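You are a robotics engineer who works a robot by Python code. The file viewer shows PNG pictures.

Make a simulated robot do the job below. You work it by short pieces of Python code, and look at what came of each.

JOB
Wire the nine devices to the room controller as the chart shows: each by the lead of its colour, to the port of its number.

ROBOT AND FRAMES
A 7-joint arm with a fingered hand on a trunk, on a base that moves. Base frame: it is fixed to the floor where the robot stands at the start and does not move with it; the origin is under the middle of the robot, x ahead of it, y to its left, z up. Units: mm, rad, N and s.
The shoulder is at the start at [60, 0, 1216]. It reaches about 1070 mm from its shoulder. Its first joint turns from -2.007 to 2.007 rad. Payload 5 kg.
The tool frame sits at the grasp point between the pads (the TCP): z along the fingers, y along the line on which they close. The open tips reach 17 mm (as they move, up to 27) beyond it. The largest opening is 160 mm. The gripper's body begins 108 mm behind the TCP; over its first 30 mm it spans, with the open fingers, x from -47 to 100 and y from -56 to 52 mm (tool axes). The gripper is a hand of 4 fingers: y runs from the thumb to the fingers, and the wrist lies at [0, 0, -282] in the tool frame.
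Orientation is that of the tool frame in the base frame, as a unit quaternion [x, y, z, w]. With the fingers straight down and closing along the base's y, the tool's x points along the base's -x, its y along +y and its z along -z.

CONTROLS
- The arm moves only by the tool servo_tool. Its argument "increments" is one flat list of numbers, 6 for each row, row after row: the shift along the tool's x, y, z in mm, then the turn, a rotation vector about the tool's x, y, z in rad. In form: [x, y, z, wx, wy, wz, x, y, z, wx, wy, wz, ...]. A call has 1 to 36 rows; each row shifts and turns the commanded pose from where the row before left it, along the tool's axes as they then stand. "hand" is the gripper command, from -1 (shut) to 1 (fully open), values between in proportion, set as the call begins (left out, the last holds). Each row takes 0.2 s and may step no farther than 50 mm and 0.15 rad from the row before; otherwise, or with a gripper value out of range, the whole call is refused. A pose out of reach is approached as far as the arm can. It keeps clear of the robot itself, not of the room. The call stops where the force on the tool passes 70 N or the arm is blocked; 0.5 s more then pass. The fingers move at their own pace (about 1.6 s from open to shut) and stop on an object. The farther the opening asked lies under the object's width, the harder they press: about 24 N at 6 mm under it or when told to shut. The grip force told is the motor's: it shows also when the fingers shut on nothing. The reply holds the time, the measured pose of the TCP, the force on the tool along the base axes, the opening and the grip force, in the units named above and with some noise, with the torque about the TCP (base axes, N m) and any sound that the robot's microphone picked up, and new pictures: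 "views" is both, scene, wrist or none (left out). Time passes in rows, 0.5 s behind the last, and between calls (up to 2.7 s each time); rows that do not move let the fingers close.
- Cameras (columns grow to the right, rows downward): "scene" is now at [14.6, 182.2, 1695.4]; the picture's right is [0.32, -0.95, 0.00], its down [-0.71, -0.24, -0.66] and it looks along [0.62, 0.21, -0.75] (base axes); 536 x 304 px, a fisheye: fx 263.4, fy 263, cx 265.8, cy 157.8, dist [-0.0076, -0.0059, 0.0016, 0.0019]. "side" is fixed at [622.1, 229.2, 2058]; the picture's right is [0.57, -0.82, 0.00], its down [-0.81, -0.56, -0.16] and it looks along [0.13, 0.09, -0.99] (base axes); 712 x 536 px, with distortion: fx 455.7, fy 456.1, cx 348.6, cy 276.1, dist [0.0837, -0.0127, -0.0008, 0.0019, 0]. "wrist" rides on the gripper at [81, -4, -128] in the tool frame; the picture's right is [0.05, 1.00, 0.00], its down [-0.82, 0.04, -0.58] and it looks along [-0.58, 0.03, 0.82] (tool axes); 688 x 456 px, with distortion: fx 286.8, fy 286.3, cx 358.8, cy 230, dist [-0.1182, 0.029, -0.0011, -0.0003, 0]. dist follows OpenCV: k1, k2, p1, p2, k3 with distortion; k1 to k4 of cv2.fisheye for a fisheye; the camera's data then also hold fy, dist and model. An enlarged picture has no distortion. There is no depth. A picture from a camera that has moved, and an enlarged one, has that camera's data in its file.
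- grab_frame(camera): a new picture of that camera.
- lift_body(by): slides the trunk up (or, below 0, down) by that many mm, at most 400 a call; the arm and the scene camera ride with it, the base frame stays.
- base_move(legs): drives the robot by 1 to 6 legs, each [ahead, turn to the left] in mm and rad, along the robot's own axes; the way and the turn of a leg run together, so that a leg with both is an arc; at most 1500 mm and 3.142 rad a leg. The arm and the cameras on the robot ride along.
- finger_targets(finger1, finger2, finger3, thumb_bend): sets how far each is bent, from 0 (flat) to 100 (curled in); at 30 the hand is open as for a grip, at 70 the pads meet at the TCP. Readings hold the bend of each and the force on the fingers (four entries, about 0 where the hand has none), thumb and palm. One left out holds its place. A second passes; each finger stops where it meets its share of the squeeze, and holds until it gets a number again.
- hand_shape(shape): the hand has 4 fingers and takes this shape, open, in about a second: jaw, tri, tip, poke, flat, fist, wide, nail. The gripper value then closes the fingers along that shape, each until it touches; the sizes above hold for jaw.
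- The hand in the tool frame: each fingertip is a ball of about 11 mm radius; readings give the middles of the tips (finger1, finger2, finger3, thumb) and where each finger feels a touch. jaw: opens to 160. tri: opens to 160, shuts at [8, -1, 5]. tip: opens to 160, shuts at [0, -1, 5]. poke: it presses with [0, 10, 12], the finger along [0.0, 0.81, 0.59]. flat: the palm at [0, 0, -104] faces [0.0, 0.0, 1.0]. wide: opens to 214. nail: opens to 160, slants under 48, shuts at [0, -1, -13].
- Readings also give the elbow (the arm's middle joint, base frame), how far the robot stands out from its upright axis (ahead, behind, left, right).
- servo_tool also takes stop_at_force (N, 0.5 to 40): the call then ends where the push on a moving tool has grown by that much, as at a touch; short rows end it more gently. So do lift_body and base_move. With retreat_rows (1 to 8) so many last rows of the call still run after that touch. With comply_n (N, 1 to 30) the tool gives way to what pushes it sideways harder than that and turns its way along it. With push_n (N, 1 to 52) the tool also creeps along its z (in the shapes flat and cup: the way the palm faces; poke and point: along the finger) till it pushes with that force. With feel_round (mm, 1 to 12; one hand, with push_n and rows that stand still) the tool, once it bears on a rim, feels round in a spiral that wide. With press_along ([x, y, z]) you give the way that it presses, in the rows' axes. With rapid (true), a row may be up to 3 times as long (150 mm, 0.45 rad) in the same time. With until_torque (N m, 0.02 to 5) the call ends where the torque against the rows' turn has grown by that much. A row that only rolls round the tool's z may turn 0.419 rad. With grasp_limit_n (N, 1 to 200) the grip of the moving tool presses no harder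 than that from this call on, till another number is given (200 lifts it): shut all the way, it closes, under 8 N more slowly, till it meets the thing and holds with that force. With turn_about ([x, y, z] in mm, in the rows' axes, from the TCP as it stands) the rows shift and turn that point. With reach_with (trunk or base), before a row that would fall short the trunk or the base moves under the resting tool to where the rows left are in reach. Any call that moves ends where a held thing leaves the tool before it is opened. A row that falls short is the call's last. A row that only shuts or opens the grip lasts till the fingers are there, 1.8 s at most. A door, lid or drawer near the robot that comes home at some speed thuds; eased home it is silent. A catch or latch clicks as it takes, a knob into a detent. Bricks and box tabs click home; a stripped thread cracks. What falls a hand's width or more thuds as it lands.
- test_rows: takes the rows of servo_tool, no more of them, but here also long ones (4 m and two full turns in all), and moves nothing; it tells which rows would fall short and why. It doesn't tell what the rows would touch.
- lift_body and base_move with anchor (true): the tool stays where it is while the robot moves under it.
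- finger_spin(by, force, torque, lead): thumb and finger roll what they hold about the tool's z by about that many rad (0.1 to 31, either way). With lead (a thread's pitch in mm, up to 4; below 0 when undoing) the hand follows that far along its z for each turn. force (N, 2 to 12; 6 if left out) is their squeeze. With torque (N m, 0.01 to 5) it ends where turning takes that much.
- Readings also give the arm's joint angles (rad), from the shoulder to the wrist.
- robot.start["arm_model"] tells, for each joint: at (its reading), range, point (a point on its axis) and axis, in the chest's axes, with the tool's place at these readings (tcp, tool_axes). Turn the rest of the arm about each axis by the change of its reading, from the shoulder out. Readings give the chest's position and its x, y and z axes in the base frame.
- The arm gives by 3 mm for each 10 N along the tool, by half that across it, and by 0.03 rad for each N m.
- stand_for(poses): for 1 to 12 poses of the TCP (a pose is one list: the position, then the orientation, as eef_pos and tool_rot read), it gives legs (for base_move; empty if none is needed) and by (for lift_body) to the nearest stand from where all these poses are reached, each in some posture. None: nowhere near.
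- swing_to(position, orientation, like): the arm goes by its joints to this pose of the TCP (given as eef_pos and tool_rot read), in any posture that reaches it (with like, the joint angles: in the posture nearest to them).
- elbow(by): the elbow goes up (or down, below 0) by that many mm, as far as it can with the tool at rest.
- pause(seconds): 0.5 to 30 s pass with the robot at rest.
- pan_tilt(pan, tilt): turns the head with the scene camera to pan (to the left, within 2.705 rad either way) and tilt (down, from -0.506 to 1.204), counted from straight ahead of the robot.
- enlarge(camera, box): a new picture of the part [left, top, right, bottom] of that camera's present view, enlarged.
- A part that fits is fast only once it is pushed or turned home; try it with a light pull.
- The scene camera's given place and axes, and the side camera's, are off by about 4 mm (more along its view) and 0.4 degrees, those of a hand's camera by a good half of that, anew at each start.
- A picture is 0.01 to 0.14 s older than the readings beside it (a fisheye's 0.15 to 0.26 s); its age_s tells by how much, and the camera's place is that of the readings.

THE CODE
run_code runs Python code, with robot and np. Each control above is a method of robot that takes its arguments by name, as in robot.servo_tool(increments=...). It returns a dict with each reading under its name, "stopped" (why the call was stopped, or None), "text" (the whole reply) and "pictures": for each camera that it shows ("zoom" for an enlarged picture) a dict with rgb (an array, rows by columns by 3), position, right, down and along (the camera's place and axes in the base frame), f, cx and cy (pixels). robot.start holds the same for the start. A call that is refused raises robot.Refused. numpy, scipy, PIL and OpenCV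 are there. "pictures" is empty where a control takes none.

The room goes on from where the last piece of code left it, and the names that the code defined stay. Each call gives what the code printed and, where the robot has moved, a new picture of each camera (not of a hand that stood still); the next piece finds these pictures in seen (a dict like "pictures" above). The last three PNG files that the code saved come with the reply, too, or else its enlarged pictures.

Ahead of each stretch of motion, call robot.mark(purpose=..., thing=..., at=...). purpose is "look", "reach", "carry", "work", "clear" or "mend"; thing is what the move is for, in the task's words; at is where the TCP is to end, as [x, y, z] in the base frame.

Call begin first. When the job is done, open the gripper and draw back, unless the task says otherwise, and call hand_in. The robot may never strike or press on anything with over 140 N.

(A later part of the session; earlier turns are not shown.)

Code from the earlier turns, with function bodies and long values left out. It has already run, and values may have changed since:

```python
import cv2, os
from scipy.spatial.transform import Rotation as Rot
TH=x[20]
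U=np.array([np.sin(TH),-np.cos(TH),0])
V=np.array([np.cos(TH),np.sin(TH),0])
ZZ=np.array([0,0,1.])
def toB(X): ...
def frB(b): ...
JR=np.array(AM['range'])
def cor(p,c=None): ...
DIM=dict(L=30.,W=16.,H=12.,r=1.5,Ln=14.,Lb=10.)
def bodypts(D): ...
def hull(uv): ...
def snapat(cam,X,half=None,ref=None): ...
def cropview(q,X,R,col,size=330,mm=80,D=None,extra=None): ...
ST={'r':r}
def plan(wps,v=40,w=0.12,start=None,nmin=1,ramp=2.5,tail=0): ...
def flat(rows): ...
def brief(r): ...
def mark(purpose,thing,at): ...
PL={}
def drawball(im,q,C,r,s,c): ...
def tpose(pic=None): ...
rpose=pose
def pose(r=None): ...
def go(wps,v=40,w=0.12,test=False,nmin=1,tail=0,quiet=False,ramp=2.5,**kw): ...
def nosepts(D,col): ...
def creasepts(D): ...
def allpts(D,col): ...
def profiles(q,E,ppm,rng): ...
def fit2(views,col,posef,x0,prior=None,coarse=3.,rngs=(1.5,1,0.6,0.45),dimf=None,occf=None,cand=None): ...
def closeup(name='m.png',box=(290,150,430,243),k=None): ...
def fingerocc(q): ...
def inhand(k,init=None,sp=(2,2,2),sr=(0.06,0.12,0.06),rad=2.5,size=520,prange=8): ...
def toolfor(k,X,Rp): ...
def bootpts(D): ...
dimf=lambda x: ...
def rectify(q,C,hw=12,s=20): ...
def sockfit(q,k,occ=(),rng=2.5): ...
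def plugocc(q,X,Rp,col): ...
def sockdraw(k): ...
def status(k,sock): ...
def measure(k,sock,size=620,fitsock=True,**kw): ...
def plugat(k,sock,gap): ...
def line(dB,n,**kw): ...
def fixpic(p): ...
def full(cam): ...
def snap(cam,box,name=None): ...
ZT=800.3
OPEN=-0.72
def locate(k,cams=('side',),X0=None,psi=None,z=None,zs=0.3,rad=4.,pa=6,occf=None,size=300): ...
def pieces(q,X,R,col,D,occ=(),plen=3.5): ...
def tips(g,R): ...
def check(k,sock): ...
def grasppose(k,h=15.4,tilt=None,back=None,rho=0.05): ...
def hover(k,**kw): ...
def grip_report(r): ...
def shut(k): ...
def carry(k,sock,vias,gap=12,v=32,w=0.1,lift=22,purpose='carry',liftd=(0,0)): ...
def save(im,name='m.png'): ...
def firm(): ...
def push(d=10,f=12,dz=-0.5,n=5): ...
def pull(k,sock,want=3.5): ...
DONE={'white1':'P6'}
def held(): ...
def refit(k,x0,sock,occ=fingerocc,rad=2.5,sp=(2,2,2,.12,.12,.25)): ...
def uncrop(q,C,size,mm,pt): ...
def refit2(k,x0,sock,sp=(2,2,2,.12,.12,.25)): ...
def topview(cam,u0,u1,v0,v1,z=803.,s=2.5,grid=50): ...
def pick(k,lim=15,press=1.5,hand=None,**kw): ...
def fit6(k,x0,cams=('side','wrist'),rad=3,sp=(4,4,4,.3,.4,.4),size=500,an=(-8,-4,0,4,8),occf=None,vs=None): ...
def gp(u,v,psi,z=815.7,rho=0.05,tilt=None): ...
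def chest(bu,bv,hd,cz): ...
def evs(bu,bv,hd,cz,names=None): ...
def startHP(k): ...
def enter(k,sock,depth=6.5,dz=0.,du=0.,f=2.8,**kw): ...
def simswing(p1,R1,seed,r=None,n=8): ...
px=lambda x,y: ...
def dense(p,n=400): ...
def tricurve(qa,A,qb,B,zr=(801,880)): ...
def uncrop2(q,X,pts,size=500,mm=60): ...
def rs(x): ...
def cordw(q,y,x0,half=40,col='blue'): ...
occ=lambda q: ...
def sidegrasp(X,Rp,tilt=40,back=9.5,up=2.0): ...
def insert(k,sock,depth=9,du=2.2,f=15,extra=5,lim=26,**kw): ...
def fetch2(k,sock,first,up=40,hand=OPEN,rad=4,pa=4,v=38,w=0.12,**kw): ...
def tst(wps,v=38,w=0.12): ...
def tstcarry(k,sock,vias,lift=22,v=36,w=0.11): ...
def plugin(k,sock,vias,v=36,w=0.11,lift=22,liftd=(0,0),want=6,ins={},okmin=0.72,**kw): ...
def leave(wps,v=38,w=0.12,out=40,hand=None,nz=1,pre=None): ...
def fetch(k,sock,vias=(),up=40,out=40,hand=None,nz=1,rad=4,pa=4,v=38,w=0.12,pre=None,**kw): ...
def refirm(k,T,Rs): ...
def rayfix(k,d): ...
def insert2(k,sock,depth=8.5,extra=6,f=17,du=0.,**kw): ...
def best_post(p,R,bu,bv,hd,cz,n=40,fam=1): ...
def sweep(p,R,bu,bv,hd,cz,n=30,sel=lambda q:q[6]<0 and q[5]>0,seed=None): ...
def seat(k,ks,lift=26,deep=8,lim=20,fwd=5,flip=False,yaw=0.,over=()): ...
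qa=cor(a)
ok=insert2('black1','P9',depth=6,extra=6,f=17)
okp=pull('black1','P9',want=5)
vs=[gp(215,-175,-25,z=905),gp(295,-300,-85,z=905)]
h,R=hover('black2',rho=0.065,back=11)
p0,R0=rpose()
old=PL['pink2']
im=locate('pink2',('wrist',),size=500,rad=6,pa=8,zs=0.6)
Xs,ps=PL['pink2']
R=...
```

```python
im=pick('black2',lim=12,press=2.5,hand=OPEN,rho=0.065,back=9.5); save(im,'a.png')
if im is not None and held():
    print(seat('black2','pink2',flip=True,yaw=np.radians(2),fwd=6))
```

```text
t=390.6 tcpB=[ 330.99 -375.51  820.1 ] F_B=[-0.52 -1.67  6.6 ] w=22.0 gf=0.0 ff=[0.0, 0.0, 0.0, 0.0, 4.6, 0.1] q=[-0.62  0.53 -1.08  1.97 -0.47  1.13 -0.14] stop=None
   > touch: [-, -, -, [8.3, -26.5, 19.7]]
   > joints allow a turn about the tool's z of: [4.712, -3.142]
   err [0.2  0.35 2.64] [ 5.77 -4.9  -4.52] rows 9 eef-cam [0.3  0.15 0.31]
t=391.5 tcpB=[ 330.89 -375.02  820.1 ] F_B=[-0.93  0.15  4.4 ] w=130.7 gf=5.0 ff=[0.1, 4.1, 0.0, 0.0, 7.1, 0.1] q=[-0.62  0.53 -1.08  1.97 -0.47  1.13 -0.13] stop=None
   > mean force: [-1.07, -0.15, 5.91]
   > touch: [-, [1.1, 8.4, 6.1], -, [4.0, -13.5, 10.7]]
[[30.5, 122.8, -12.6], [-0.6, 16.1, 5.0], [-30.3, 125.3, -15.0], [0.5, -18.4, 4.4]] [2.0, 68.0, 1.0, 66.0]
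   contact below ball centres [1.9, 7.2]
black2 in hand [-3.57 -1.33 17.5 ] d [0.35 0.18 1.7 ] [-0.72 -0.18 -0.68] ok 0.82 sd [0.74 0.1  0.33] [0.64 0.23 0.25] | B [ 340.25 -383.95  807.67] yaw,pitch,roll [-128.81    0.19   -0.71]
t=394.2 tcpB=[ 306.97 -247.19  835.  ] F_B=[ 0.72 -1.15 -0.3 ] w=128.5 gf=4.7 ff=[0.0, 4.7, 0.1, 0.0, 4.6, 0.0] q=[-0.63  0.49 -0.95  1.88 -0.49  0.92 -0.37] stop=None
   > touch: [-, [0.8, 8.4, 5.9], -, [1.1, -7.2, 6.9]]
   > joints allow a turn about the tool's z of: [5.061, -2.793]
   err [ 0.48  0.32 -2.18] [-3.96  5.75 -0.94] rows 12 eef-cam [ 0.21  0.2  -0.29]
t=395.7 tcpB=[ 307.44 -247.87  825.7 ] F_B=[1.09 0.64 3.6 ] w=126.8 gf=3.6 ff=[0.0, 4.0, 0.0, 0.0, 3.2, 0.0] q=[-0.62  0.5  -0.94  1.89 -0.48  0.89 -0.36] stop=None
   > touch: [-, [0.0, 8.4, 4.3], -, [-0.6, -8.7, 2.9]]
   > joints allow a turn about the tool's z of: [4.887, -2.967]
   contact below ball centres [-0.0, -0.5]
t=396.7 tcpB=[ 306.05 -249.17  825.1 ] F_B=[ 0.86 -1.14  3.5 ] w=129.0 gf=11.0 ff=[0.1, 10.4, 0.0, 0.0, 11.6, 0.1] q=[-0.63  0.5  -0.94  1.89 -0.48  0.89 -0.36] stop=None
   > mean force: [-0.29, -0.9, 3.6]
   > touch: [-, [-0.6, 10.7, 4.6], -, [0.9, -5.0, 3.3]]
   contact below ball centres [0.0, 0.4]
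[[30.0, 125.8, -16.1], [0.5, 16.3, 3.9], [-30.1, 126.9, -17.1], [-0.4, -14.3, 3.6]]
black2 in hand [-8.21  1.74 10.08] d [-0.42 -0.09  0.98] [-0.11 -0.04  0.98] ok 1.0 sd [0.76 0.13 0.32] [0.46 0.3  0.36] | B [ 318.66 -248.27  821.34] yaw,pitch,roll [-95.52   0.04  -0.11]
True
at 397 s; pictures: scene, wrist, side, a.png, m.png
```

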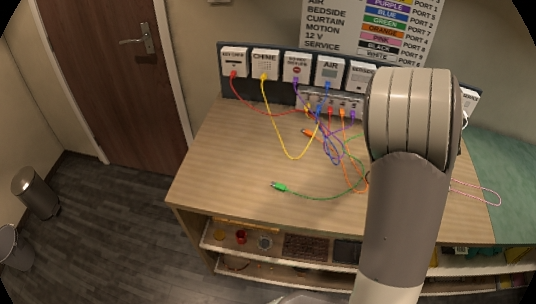

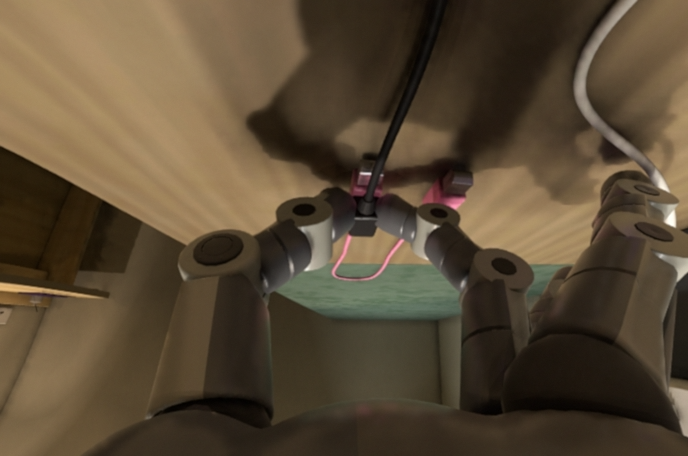

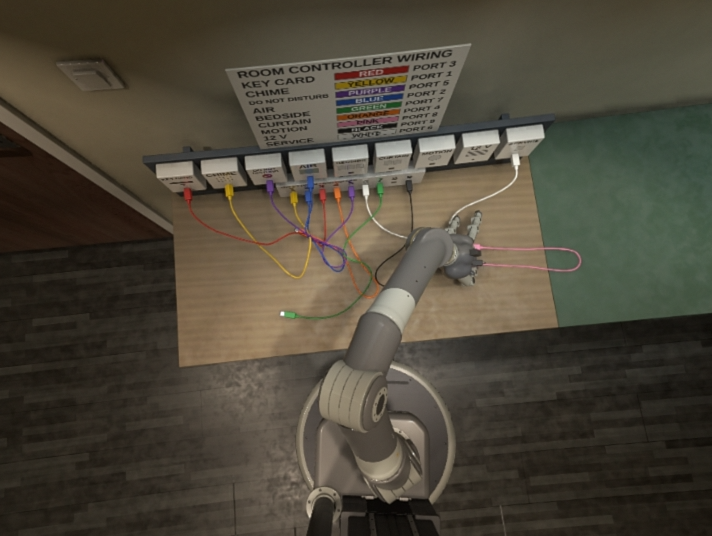

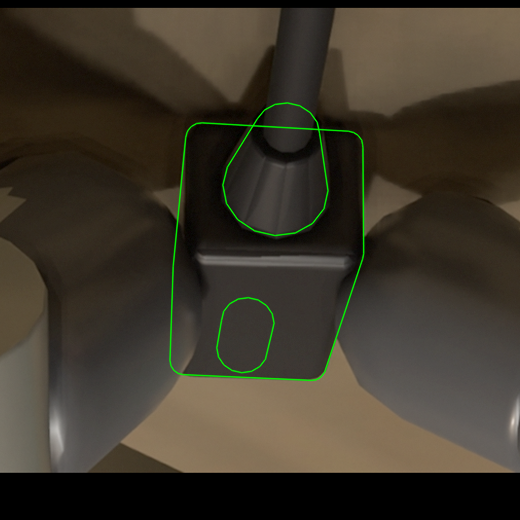

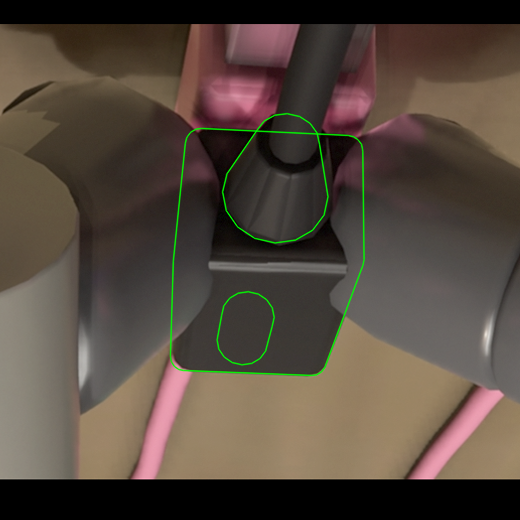

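```python
vias=[(314,-250,885,-72),(310,-205,925,-28),(312,-115,945,0)]
print(tstcarry('black2','D8',vias,lift=26))
im=carry('black2','D8',vias,v=36,w=0.12,lift=26)
def both(k,sock,im):
    global qa
    X,Rp=ST['plug']; qa=cor(snapat('side',X,40)); c=(0,255,0) if k[:-1]!='green' else (255,0,255)
    im2=cropview(qa,X+Rp[:,0]*12,None,k[:-1],size=620,mm=50,extra=lambda im,pr:(sockdraw(sock)(im,pr),[cv2.polylines(im,[np.round((lambda uv:uv[hull(uv)])(pr(X+pts@Rp.T))*16).astype(np.int32)],True,c,1,cv2.LINE_AA,4) for pts in(bodypts(DIM),nosepts(DIM,k[:-1]))]))
    save(np.hstack([im,im2]),'a.png')
if im is not None: both('black2','D8',im)
```

```text
(23, 'every row is in reach')
t=401.1 tcpB=[313.96 -47.66 948.6 ] F_B=[-0.22 -0.87  0.6 ] w=128.9 gf=10.7 ff=[0.0, 10.1, 0.0, 0.0, 10.1, 0.0] q=[ 0.01  0.52 -0.57  1.36  0.47  1.12 -2.84] stop=None
   > touch: [-, [0.2, 11.1, 3.2], -, [-0.9, -4.5, 2.6]]
   > joints allow a turn about the tool's z of: [6.283, -0.175]
   err [-0.05  1.48  0.3 ] [-2.61  0.76  2.12] rows 20 eef-cam [-0.09  0.13  0.11]
[[30.0, 125.8, -16.1], [0.5, 16.3, 3.9], [-30.1, 126.9, -17.1], [-0.4, -14.3, 3.6]]
   contact below ball centres [-0.7, -1.2]
black2 in hand [-8.27  1.85 10.24] d [ 0.13  0.12 -0.09] [-1.23 -3.96 -0.71] ok 0.84 sd [0.71 0.11 0.3 ] [0.52 0.3  0.27] | B [311.77 -35.29 944.6 ] yaw,pitch,roll [-0.55  3.81 -1.16]
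   socket offset [-0.5  -0.45] 0.78 0.5
   nose tip vs socket (u,v,z) [  0.54 -10.46   1.25]
at 401 s; pictures: scene, wrist, side, a.png
```

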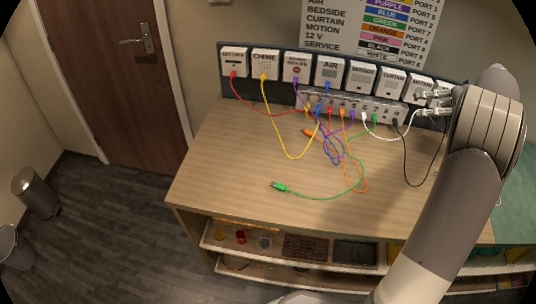

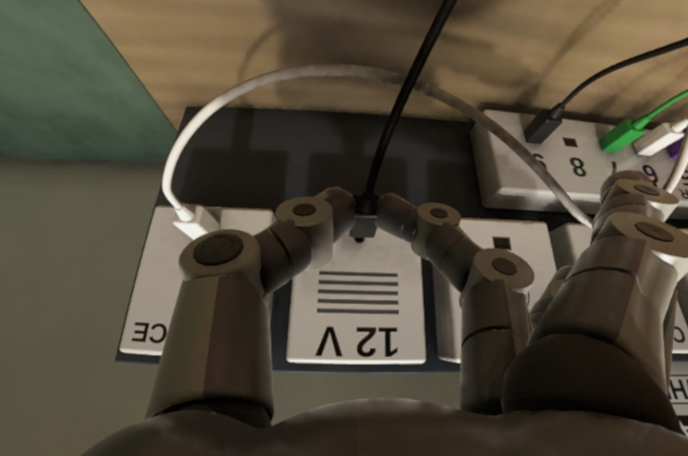

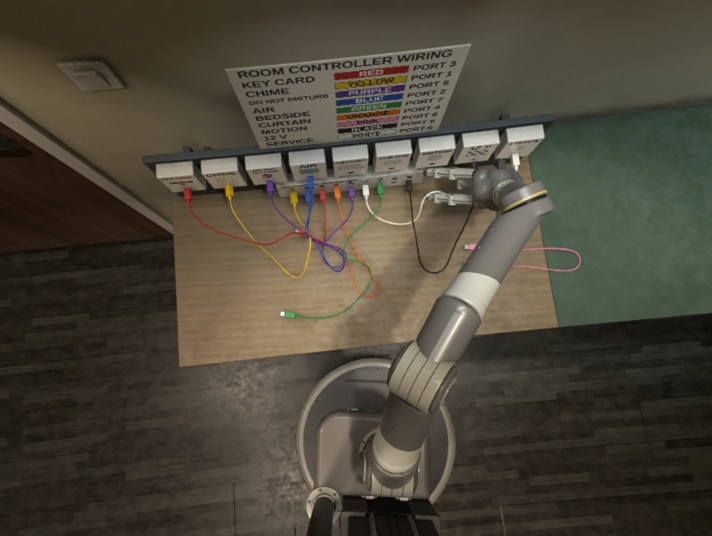

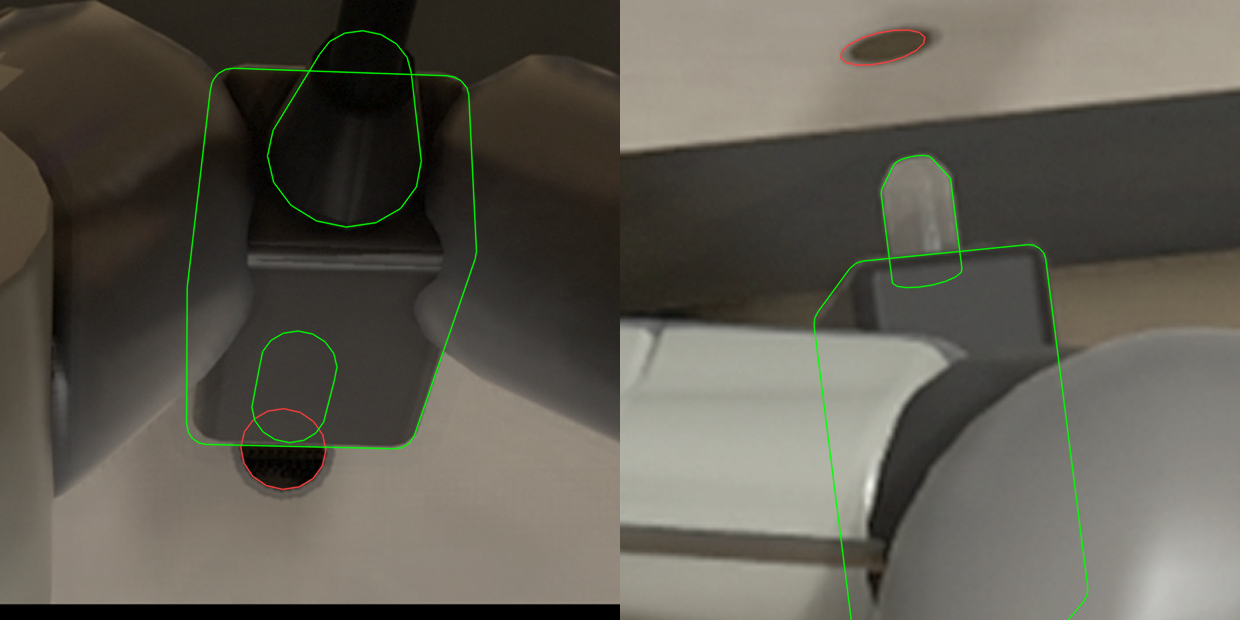

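```python
s1=snap('side',[350,150,480,248]); s2=snap('scene',[350,70,470,160]); s3=snap('wrist',[520,120,688,280])
g=lambda s:np.clip(255*(s['rgb']/255.)**0.75,0,255).astype(np.uint8)
save(g(s1),'a.png');save(g(s2),'b.png');save(g(s3),'c.png')
print(tips(*rpose()))
```

```text
{'f1': array([190.56, -84.9 , 945.47]), 'f3': array([189.26, -35.05, 978.85]), 'cam': array([ 318.84, -190.75,  982.72])}
at 401 s; pictures: a.png, b.png, c.png
```

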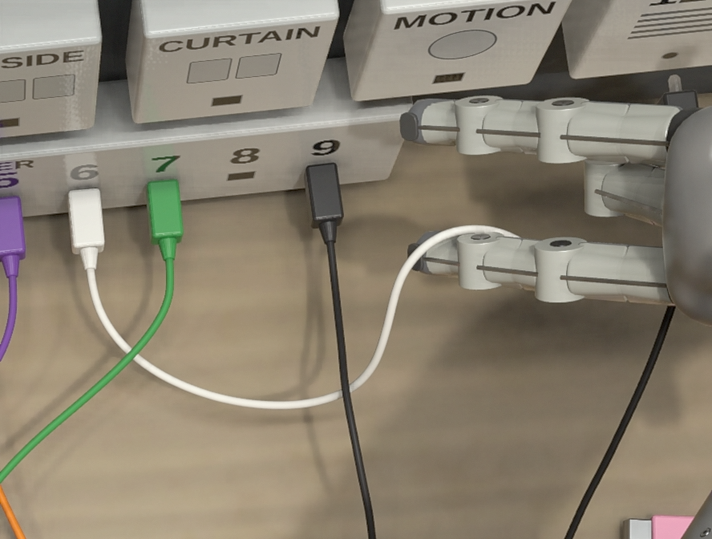

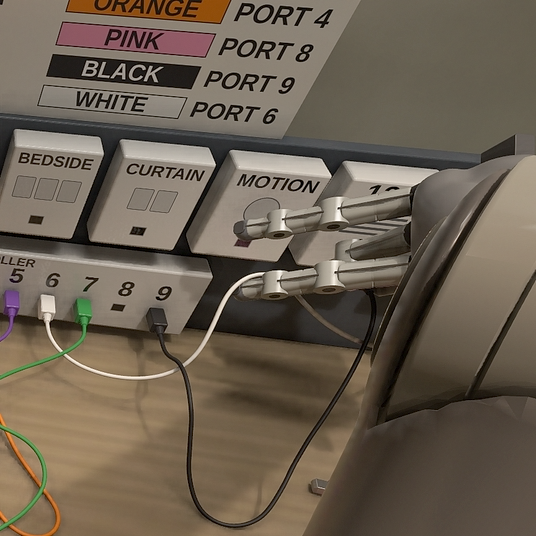

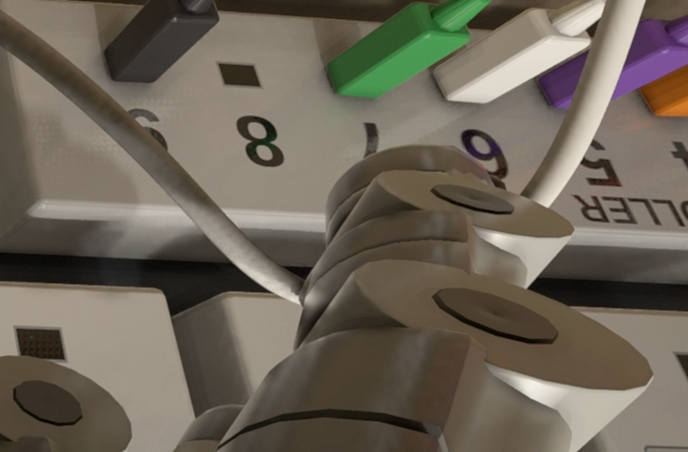

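```python
ok=insert2('black2','D8',depth=6,extra=6,f=17); print(ok)
if ok: okp=pull('black2','D8',want=5); print(okp); DONE['black2']='D8'
```

```text
t=403.5 tcpB=[314.89 -34.55 948.8 ] F_B=[ 0.24 -1.4  -0.5 ] w=128.9 gf=10.8 ff=[0.1, 10.3, 0.0, 0.0, 10.4, 0.0] q=[ 0.03  0.61 -0.57  1.2   0.39  1.27 -2.8 ] stop=stopped in row 9: the force on the tool changed by as much as was asked; the commanded pose now lies on the row's line, as far along as the tool got
   > touch: [-, [-0.4, 10.9, 4.0], -, [0.1, -5.1, 3.4]]
   > joints allow a turn about the tool's z of: [6.283, -0.349]
   > stopped in row 9: the force on the tool changed by as much as was asked; the commanded pose now lies on the row's line, as far along as the tool got
   err [ 0.7  -3.22 -0.83] [-1.92  0.9  -2.69] rows 9 eef-cam [ 0.22 -0.26 -0.01]
black2 in hand [-8.82  1.96 10.47] d [0.59 0.13 0.07] [ 0.68 -2.06  0.37] ok 0.82 sd [0.58 0.1  0.29] [0.49 0.28 0.3 ] | B [312.07 -21.52 944.2 ] yaw,pitch,roll [0.21 1.95 0.72]
   nose tip vs socket (u,v,z) [0.52 3.35 0.06]
   tip by arm [ 0.79  2.78 -0.9 ]
NOT ENTERED
False
at 403 s; pictures: scene, wrist, side, m.png
```

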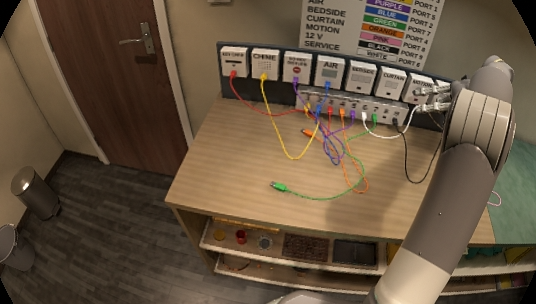

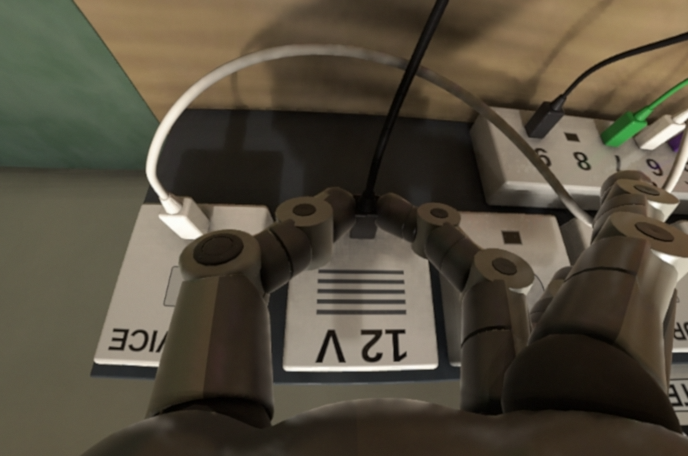

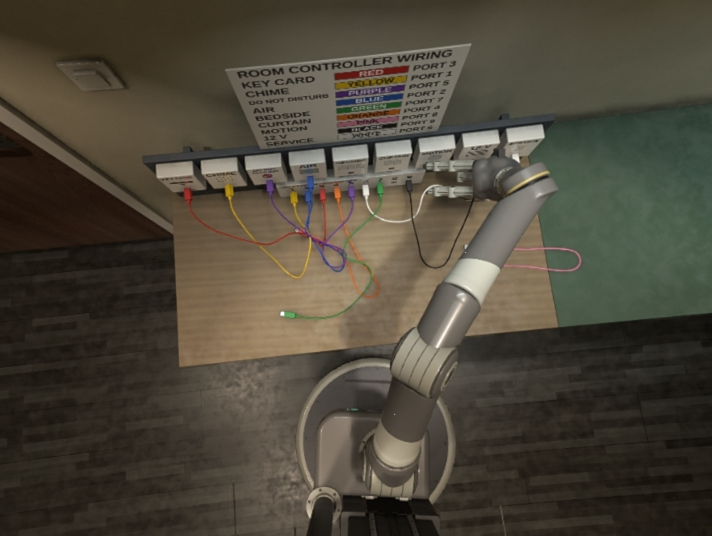

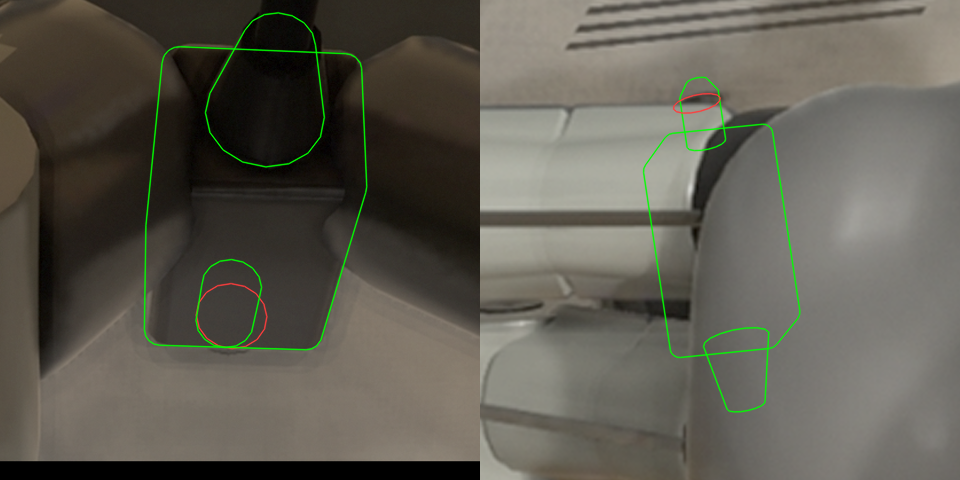

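```python
r=line([-0.3,12.3,0.2],5,stop_at_force=17); grip_report(r); print(r['fingertips']); save(check('black2','D8'))
if 'heard' in r['text']: okp=pull('black2','D8',want=5); print(okp); DONE['black2']='D8'
```

```text
t=404.8 tcpB=[315.55 -26.78 949.7 ] F_B=[ -1.17 -14.61   1.4 ] w=127.9 gf=11.7 ff=[0.0, 12.1, 0.0, 0.0, 10.5, 0.0] q=[ 0.04  0.64 -0.57  1.16  0.38  1.29 -2.79] stop=None
   > touch: [-, [-0.2, 11.9, 4.2], -, [-0.2, -3.6, 3.6]]
   > joints allow a turn about the tool's z of: [6.283, -0.349]
   > heard: snap
   contact below ball centres [0.6, 0.6]
[[30.0, 125.8, -16.1], [-0.4, 16.9, 3.8], [-30.1, 126.9, -17.1], [-0.4, -12.4, 2.7]]
black2 in hand [-8.02  2.73 10.27] d [-0.23  0.87 -0.12] [ 0.73 -0.93  0.5 ] ok 0.9 sd [0.62 0.12 0.32] [0.49 0.31 0.3 ] | B [312.15 -14.85 944.62] yaw,pitch,roll [0.28 0.52 0.78]
   nose tip vs socket (u,v,z) [ 0.56 10.03 -0.13]
t=405.9 tcpB=[314.96 -27.46 948.5 ] F_B=[ 0.64  4.08 -0.1 ] w=128.7 gf=9.9 ff=[0.1, 9.3, 0.0, 0.0, 10.8, 0.0] q=[ 0.04  0.62 -0.56  1.18  0.38  1.27 -2.79] stop=None
   > mean force: [4.0, 1.33, 1.45]
   > touch: [-, [0.0, 11.5, 4.2], -, [0.1, -5.7, 3.3]]
   > joints allow a turn about the tool's z of: [6.283, -0.349]
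   PULL 3.9 N, moved -0.7
True
at 406 s; pictures: scene, wrist, side, m.png
```

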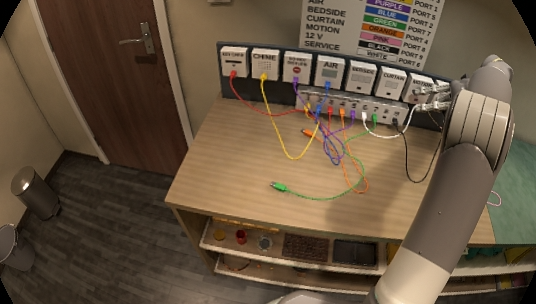

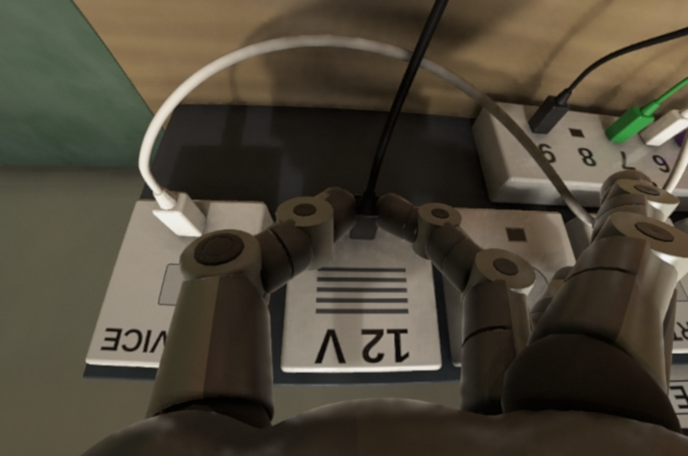

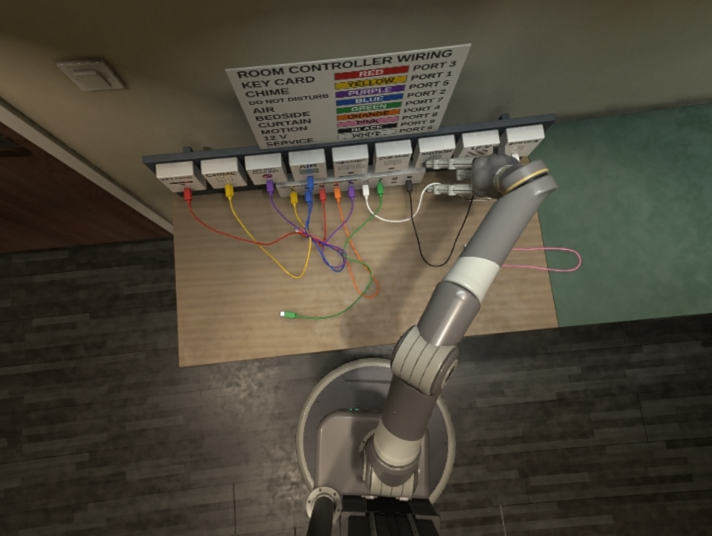

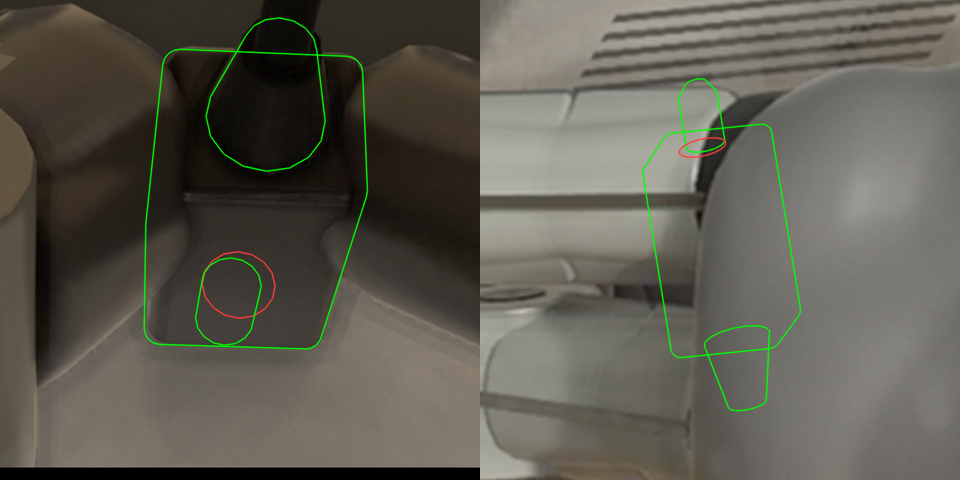

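```python
r=ST['r']; print(r['text'][-700:])
save(topview('side',-300,300,-430,40,s=1.8),'a.png')
print(JR)
PS={'pink1':gp(321,-200,82,rho=0.065),'pink2':gp(313,-249,82,rho=0.065),'P8':gp(120,-15,0,z=853),'D7':gp(208,-15,0,z=950),'D6':gp(104,-15,0,z=950),'D5':gp(0,-15,0,z=950),'green2':gp(-197,-327,75),'or':gp(-20,-230,55)}
for st in [(420,-795,-0.1,917),(420,-795,-0.3,950),(380,-790,-0.3,950),(440,-790,0.0,960)]:
    print(st); evs(*st)
```

```text
128.7
grip_force: 9.9
shape: fingers
bend: [1.0, 68.0, 0.0, 69.0]
finger forces: [0.1, 9.3, 0.0, 0.0, 10.8, 0.0]
fingertips: [[30.0, 125.8, -16.1], [-0.4, 16.9, 3.8], [-30.1, 126.9, -17.1], [-0.4, -12.4, 2.7]]
touch: [-, [0.0, 11.5, 4.2], -, [0.1, -5.7, 3.3]]
joint angles: [0.038, 0.618, -0.564, 1.183, 0.384, 1.271, -2.793]
elbow: [690.8, 113.7, 1212.3]
joints allow a turn about the tool's z of: [6.283, -0.349]
trunk travel left (down, up): [-526.0, 464.0]
robot x, y, heading: [410.9, -31.7, 0.575]
stands out: [812.0, 302.0, 345.0, 345.0]
chest position: [412.6, -27.5, 917.4]
chest axes: [[0.8401, 0.5424, -0.0003], [-0.5424, 0.8401, 0.0], [0.0003, 0.0001, 1.0]]
head pan, tilt: [0.33, 0.853]
[[-1.95  1.95]
 [-0.31  2.71]
 [-2.57  2.57]
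 [ 0.03  2.57]
 [-2.86  2.86]
 [-2.86  2.86]
 [-3.    3.  ]]
(420, -795, -0.1, 917)
pink1    [ 0.99  0.94  1.42  1.84 -0.73  1.09 -2.97] 0.0
pink2    [ 1.1   0.89  1.48  2.   -0.68  1.01 -2.93] 0.0
P8       [-0.26  0.65  0.52  1.4  -1.11  0.89 -0.81] 0.0
D7       [-0.06  0.49  0.59  1.41 -0.92  0.97 -1.11] 0.0
D6       [-0.29  0.61  0.55  1.21 -1.06  1.12 -1.02] 0.0
D5       [-0.53  0.8   0.5   0.87 -1.18  1.32 -1.06] 0.0
green2   [-0.28  0.81  1.06  1.6  -0.98  0.69 -1.65] 0.0
or       [ 0.07  0.59  1.04  1.87 -0.87  0.5  -1.46] 0.0
(420, -795, -0.3, 950)
pink1    [ 0.76  1.07  1.45  1.86 -0.91  1.08 -2.84] 0.0
pink2    [ 0.86  1.05  1.51  2.03 -0.91  1.01 -2.76] 0.0
P8       [-0.44  0.72  0.58  1.4  -1.23  0.89 -0.71] 0.0
D7       [-0.23  0.54  0.67  1.44 -1.04  0.94 -1.  ] 0.0
D6       [-0.47  0.67  0.62  1.23 -1.16  1.1  -0.93] 0.0
D5       [-0.72  0.85  0.57  0.89 -1.25  1.3  -0.99] 0.0
green2   [-0.5   0.9   1.08  1.58 -1.13  0.68 -1.56] 0.0
or       [-0.17  0.68  1.02  1.87 -1.08  0.49 -1.29] 0.0
(380, -790, -0.3, 950)
pink1    [ 0.84  1.07  1.44  1.86 -0.89  1.12 -2.94] 0.0
pink2    [ 0.94  1.05  1.5   2.02 -0.88  1.05 -2.87] 0.0
P8       [-0.36  0.66  0.58  1.5  -1.19  0.82 -0.71] 0.0
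D7       [-0.14  0.5   0.68  1.51 -0.97  0.88 -1.04] 0.0
D6       [-0.38  0.6   0.63  1.34 -1.11  1.03 -0.94] 0.0
D5       [-0.62  0.76  0.59  1.07 -1.21  1.21 -0.93] 0.0
green2   [-0.4   0.84  1.1   1.71 -1.1   0.62 -1.54] 0.0
or       [-0.05  0.64  1.07  1.96 -1.02  0.44 -1.34] 0.0
(440, -790, 0.0, 960)
pink1    [ 1.06  1.03  1.4   1.9  -0.83  1.01 -2.87] 0.0
pink2    [ 1.16  0.99  1.46  2.06 -0.82  0.94 -2.79] 0.0
P8       [-0.23  0.68  0.44  1.43 -1.12  0.81 -0.7 ] 0.0
D7       [-0.03  0.5   0.52  1.48 -0.92  0.87 -1.  ] 0.0
D6       [-0.25  0.63  0.48  1.28 -1.05  1.03 -0.92] 0.0
D5       [-0.47  0.81  0.44  0.95 -1.14  1.23 -0.96] 0.0
green2   [-0.25  0.86  0.99  1.6  -1.03  0.61 -1.56] 0.0
or       [ 0.06  0.63  0.92  1.89 -0.97  0.41 -1.31] 0.0
at 406 s; pictures: a.png
```

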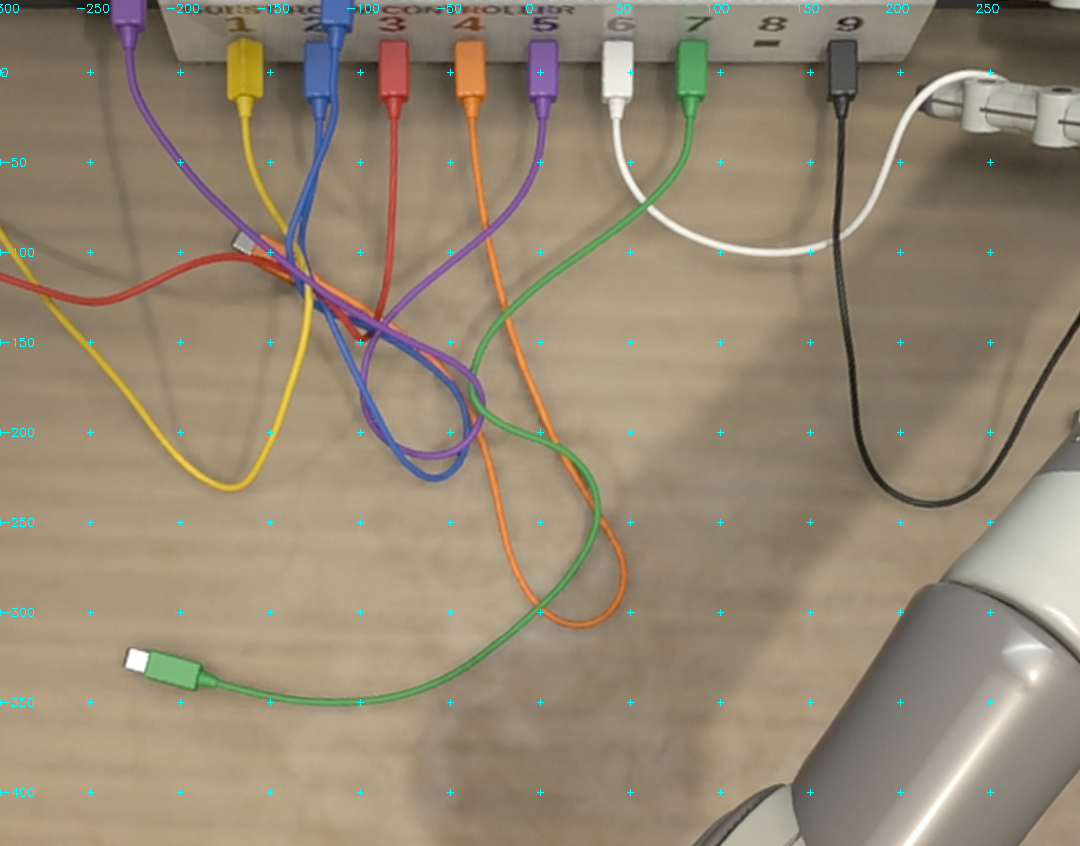

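```python
p0,R0=rpose()
Ra=Rot.from_rotvec(-0.38*V).as_matrix()@R0
Rb=Rot.from_rotvec(-0.2*V).as_matrix()@R0
wps=[(frB([352,-66,1000]),Rb),(frB([402,-85,1008]),Ra)]
print(tips(*wps[0]),tips(*wps[1]))
mark('clear','black lead at 12 V, let go and shed the white cord',wps[-1][0])
r=leave(wps,v=22,w=0.08,out=36,hand=-0.68)
```

```text
{'f1': array([ 230.89, -104.06,  977.43]), 'f3': array([ 223.98,  -52.16, 1006.74]), 'cam': array([ 349.88, -206.54, 1043.67])} {'f1': array([ 286.89, -123.06,  964.12]), 'f3': array([274.85, -71.16, 991.71]), 'cam': array([ 392.1 , -225.54, 1050.58])}
t=409.0 tcpB=[ 402.11  -87.7  1007.7 ] F_B=[-0.72  0.09 -0.5 ] w=26.0 gf=0.0 ff=[0.1, 0.1, 0.0, 0.0, 0.0, 0.0] q=[-0.05  0.48 -0.69  1.31  0.21  1.03 -2.82] stop=None
   > joints allow a turn about the tool's z of: [6.283, -0.349]
   err [ 0.11 -2.7  -0.3 ]
at 409 s; pictures: scene, wrist, side
```

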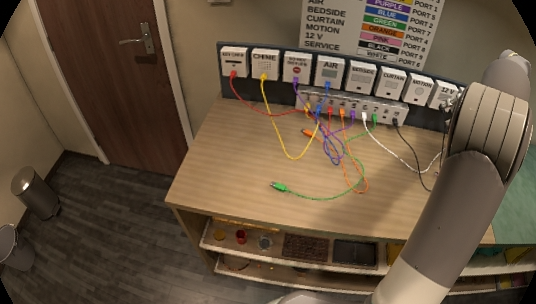

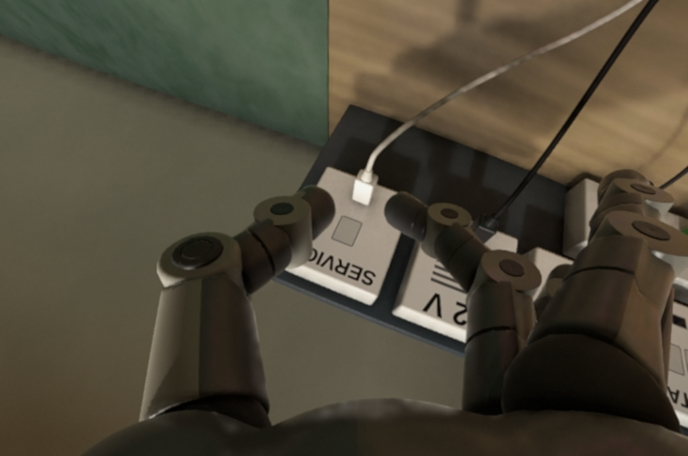

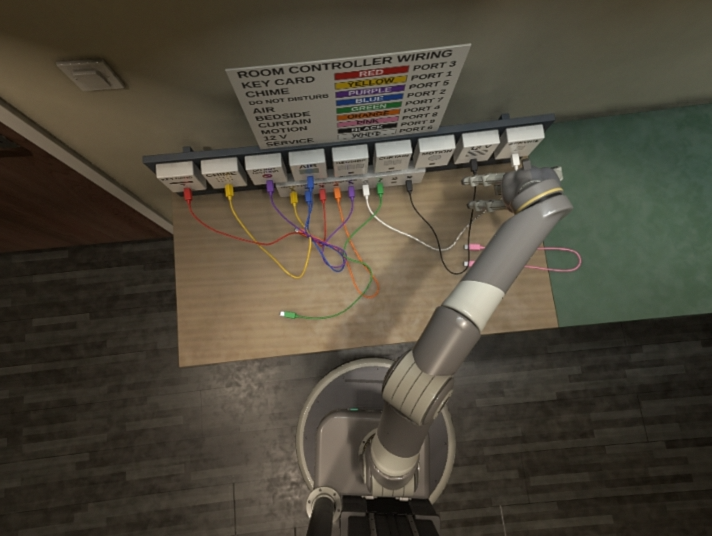

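```python
def sh(w,du,dv=0,dz=0): return (w[0]+du*U+dv*V+dz*ZZ,w[1])
def tlong(wps,start=None):
    rows=plan(wps,60,0.2,ramp=1.0,start=start); t=robot.test_rows(increments=flat(rows)); return len(rows),t['text'][:420]
r=ST['r']; print(toB(np.r_[r['robot x, y, heading'][:2],0]) if 'robot x, y, heading' in r else list(r.keys()))
for du,dz in ((-433,0),(-433,-50),(-470,0),(-470,-50)):
    w=[gp(250,-190,10,z=1030),sh(gp(380,-230,60,z=1020),du,14),sh(gp(340,-200,82,z=880,rho=0.065),du,14,dz),sh(gp(321,-200,82,rho=0.065),du,14,dz)]
    print(du,dz,tlong(w))
```

```text
[  10.16 -783.76    0.  ]
-433 0 (13, 'every row is in reach\nfingertips at the last pose, as now bent (base frame): [[706.0, 343.0, 815.0], [768.0, 432.0, 816.0], [677.0, 383.0, 849.0], [809.0, 459.0, 818.0]]')
-433 -50 (14, 'every row is in reach\nfingertips at the last pose, as now bent (base frame): [[706.0, 343.0, 765.0], [768.0, 432.0, 766.0], [677.0, 383.0, 799.0], [809.0, 459.0, 768.0]]')
-470 0 (13, 'every row is in reach\nfingertips at the last pose, as now bent (base frame): [[681.0, 371.0, 815.0], [744.0, 460.0, 816.0], [653.0, 411.0, 849.0], [785.0, 487.0, 819.0]]')
-470 -50 (14, 'every row is in reach\nfingertips at the last pose, as now bent (base frame): [[681.0, 371.0, 765.0], [744.0, 460.0, 766.0], [653.0, 412.0, 799.0], [785.0, 487.0, 768.0]]')
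at 409 s; pictures: scene, wrist, side
```

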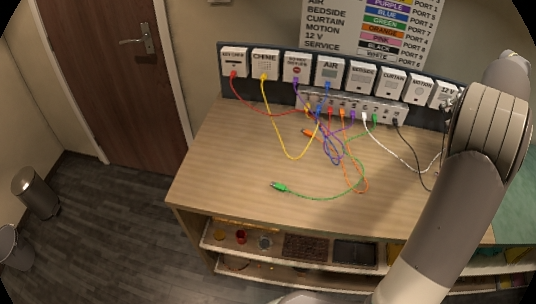

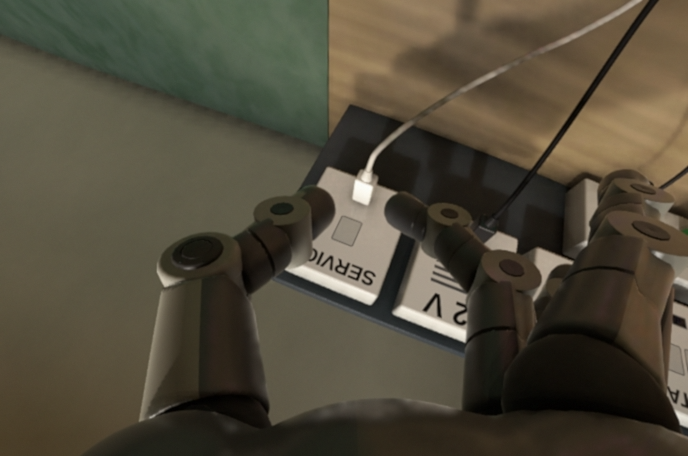

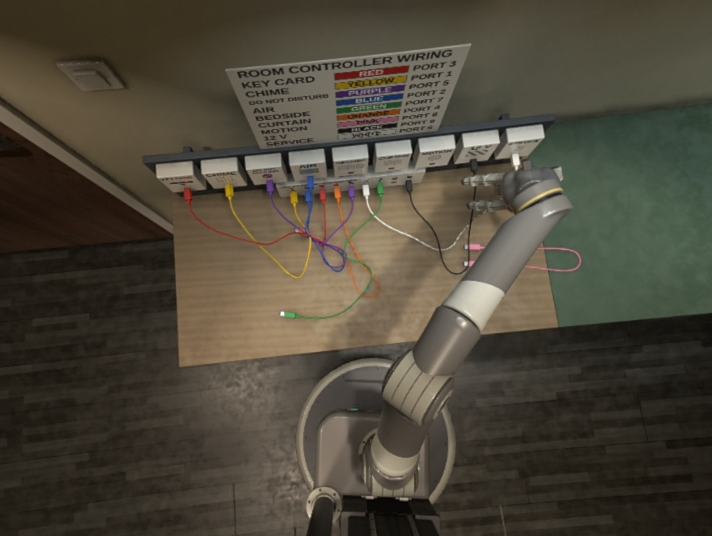

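```python
tgt=gp(321,-200,82,rho=0.065)[0]
mark('reach','pink lead, plug for port 8',tgt)
w=[gp(250,-175,10,z=1025),gp(-50,-235,66,z=1000)]
r=go(w,v=48,w=0.14,test=True,tail=0,hand=OPEN)
if r is not None and not r['stopped']:
    r=robot.base_move(legs=[[-68,-0.25],[0,-1.18],[415,0],[52,1.40]]); ST['r']=r; brief(r)
    print(toB(np.r_[r['robot x, y, heading'][:2],0]),r['robot x, y, heading'][2]-TH,toB(r['chest position']))
```

```text
t=415.7 tcpB=[ -38.6  -241.01 1006.  ] F_B=[-0.93  0.15 -0.6 ] w=22.5 gf=0.0 ff=[0.1, 0.1, 0.0, 0.1, 0.0, 0.0] q=[ 1.26  0.93  1.95  1.83 -0.92  1.42 -2.6 ] stop=None
   > joints allow a turn about the tool's z of: [6.283, -0.524]
   err [-1.03  0.58  1.99] [ 2.49 -2.35  0.15] rows 13 eef-cam [ 0.23 -0.19  0.04]
t=425.6 tcpB=[ 416.77 -279.55 1006.5 ] F_B=[ 0.45  0.67 -0.7 ] w=22.5 gf=0.2 ff=[0.0, 0.1, 0.0, 0.0, 0.0, 0.0] q=[ 1.26  0.93  1.95  1.83 -0.92  1.42 -2.6 ] stop=None
[ 438.06 -824.78    0.  ] -0.18840028208418047 [ 436.29 -820.87  917.7 ]
at 426 s; pictures: scene, wrist, side
```

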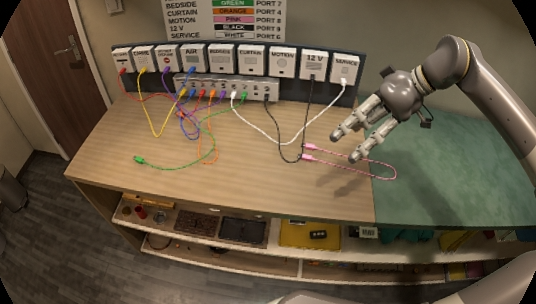

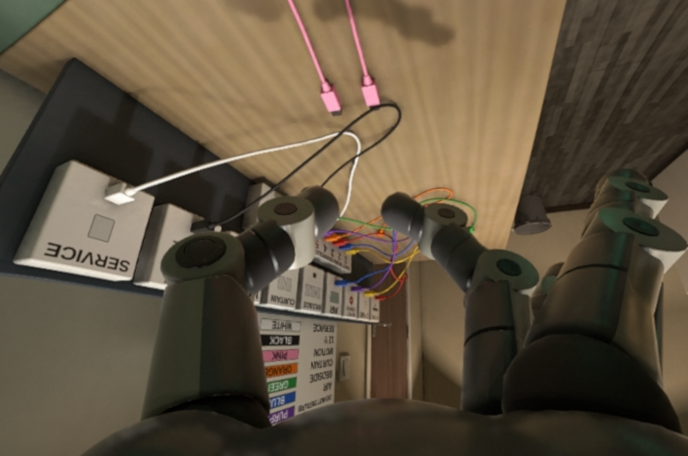

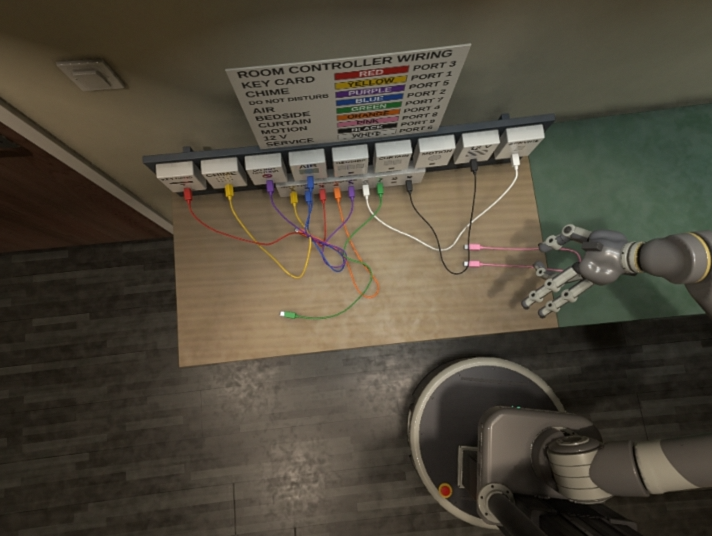

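```python
ims=[locate(k,('side','wrist'),rad=6,pa=8,size=300) for k in ('pink1','pink2')]
save(np.vstack(ims),'a.png')
save(topview('side',80,480,-330,30,s=2.6),'b.png')
s=snap('wrist',[250,60,450,200]); save(np.clip(255*(s['rgb']/255.)**0.75,0,255).astype(np.uint8),'c.png'); qw=cor(s)
```

```text
pink1 [ 322.38 -198.9   807.69] 81.5 moved [1.43 0.8  0.69] ok 0.77
pink2 [ 314.3  -245.86  807.48] 81.7 moved [1.27 3.2  0.13] ok 0.8
at 426 s; pictures: a.png, b.png, c.png
```

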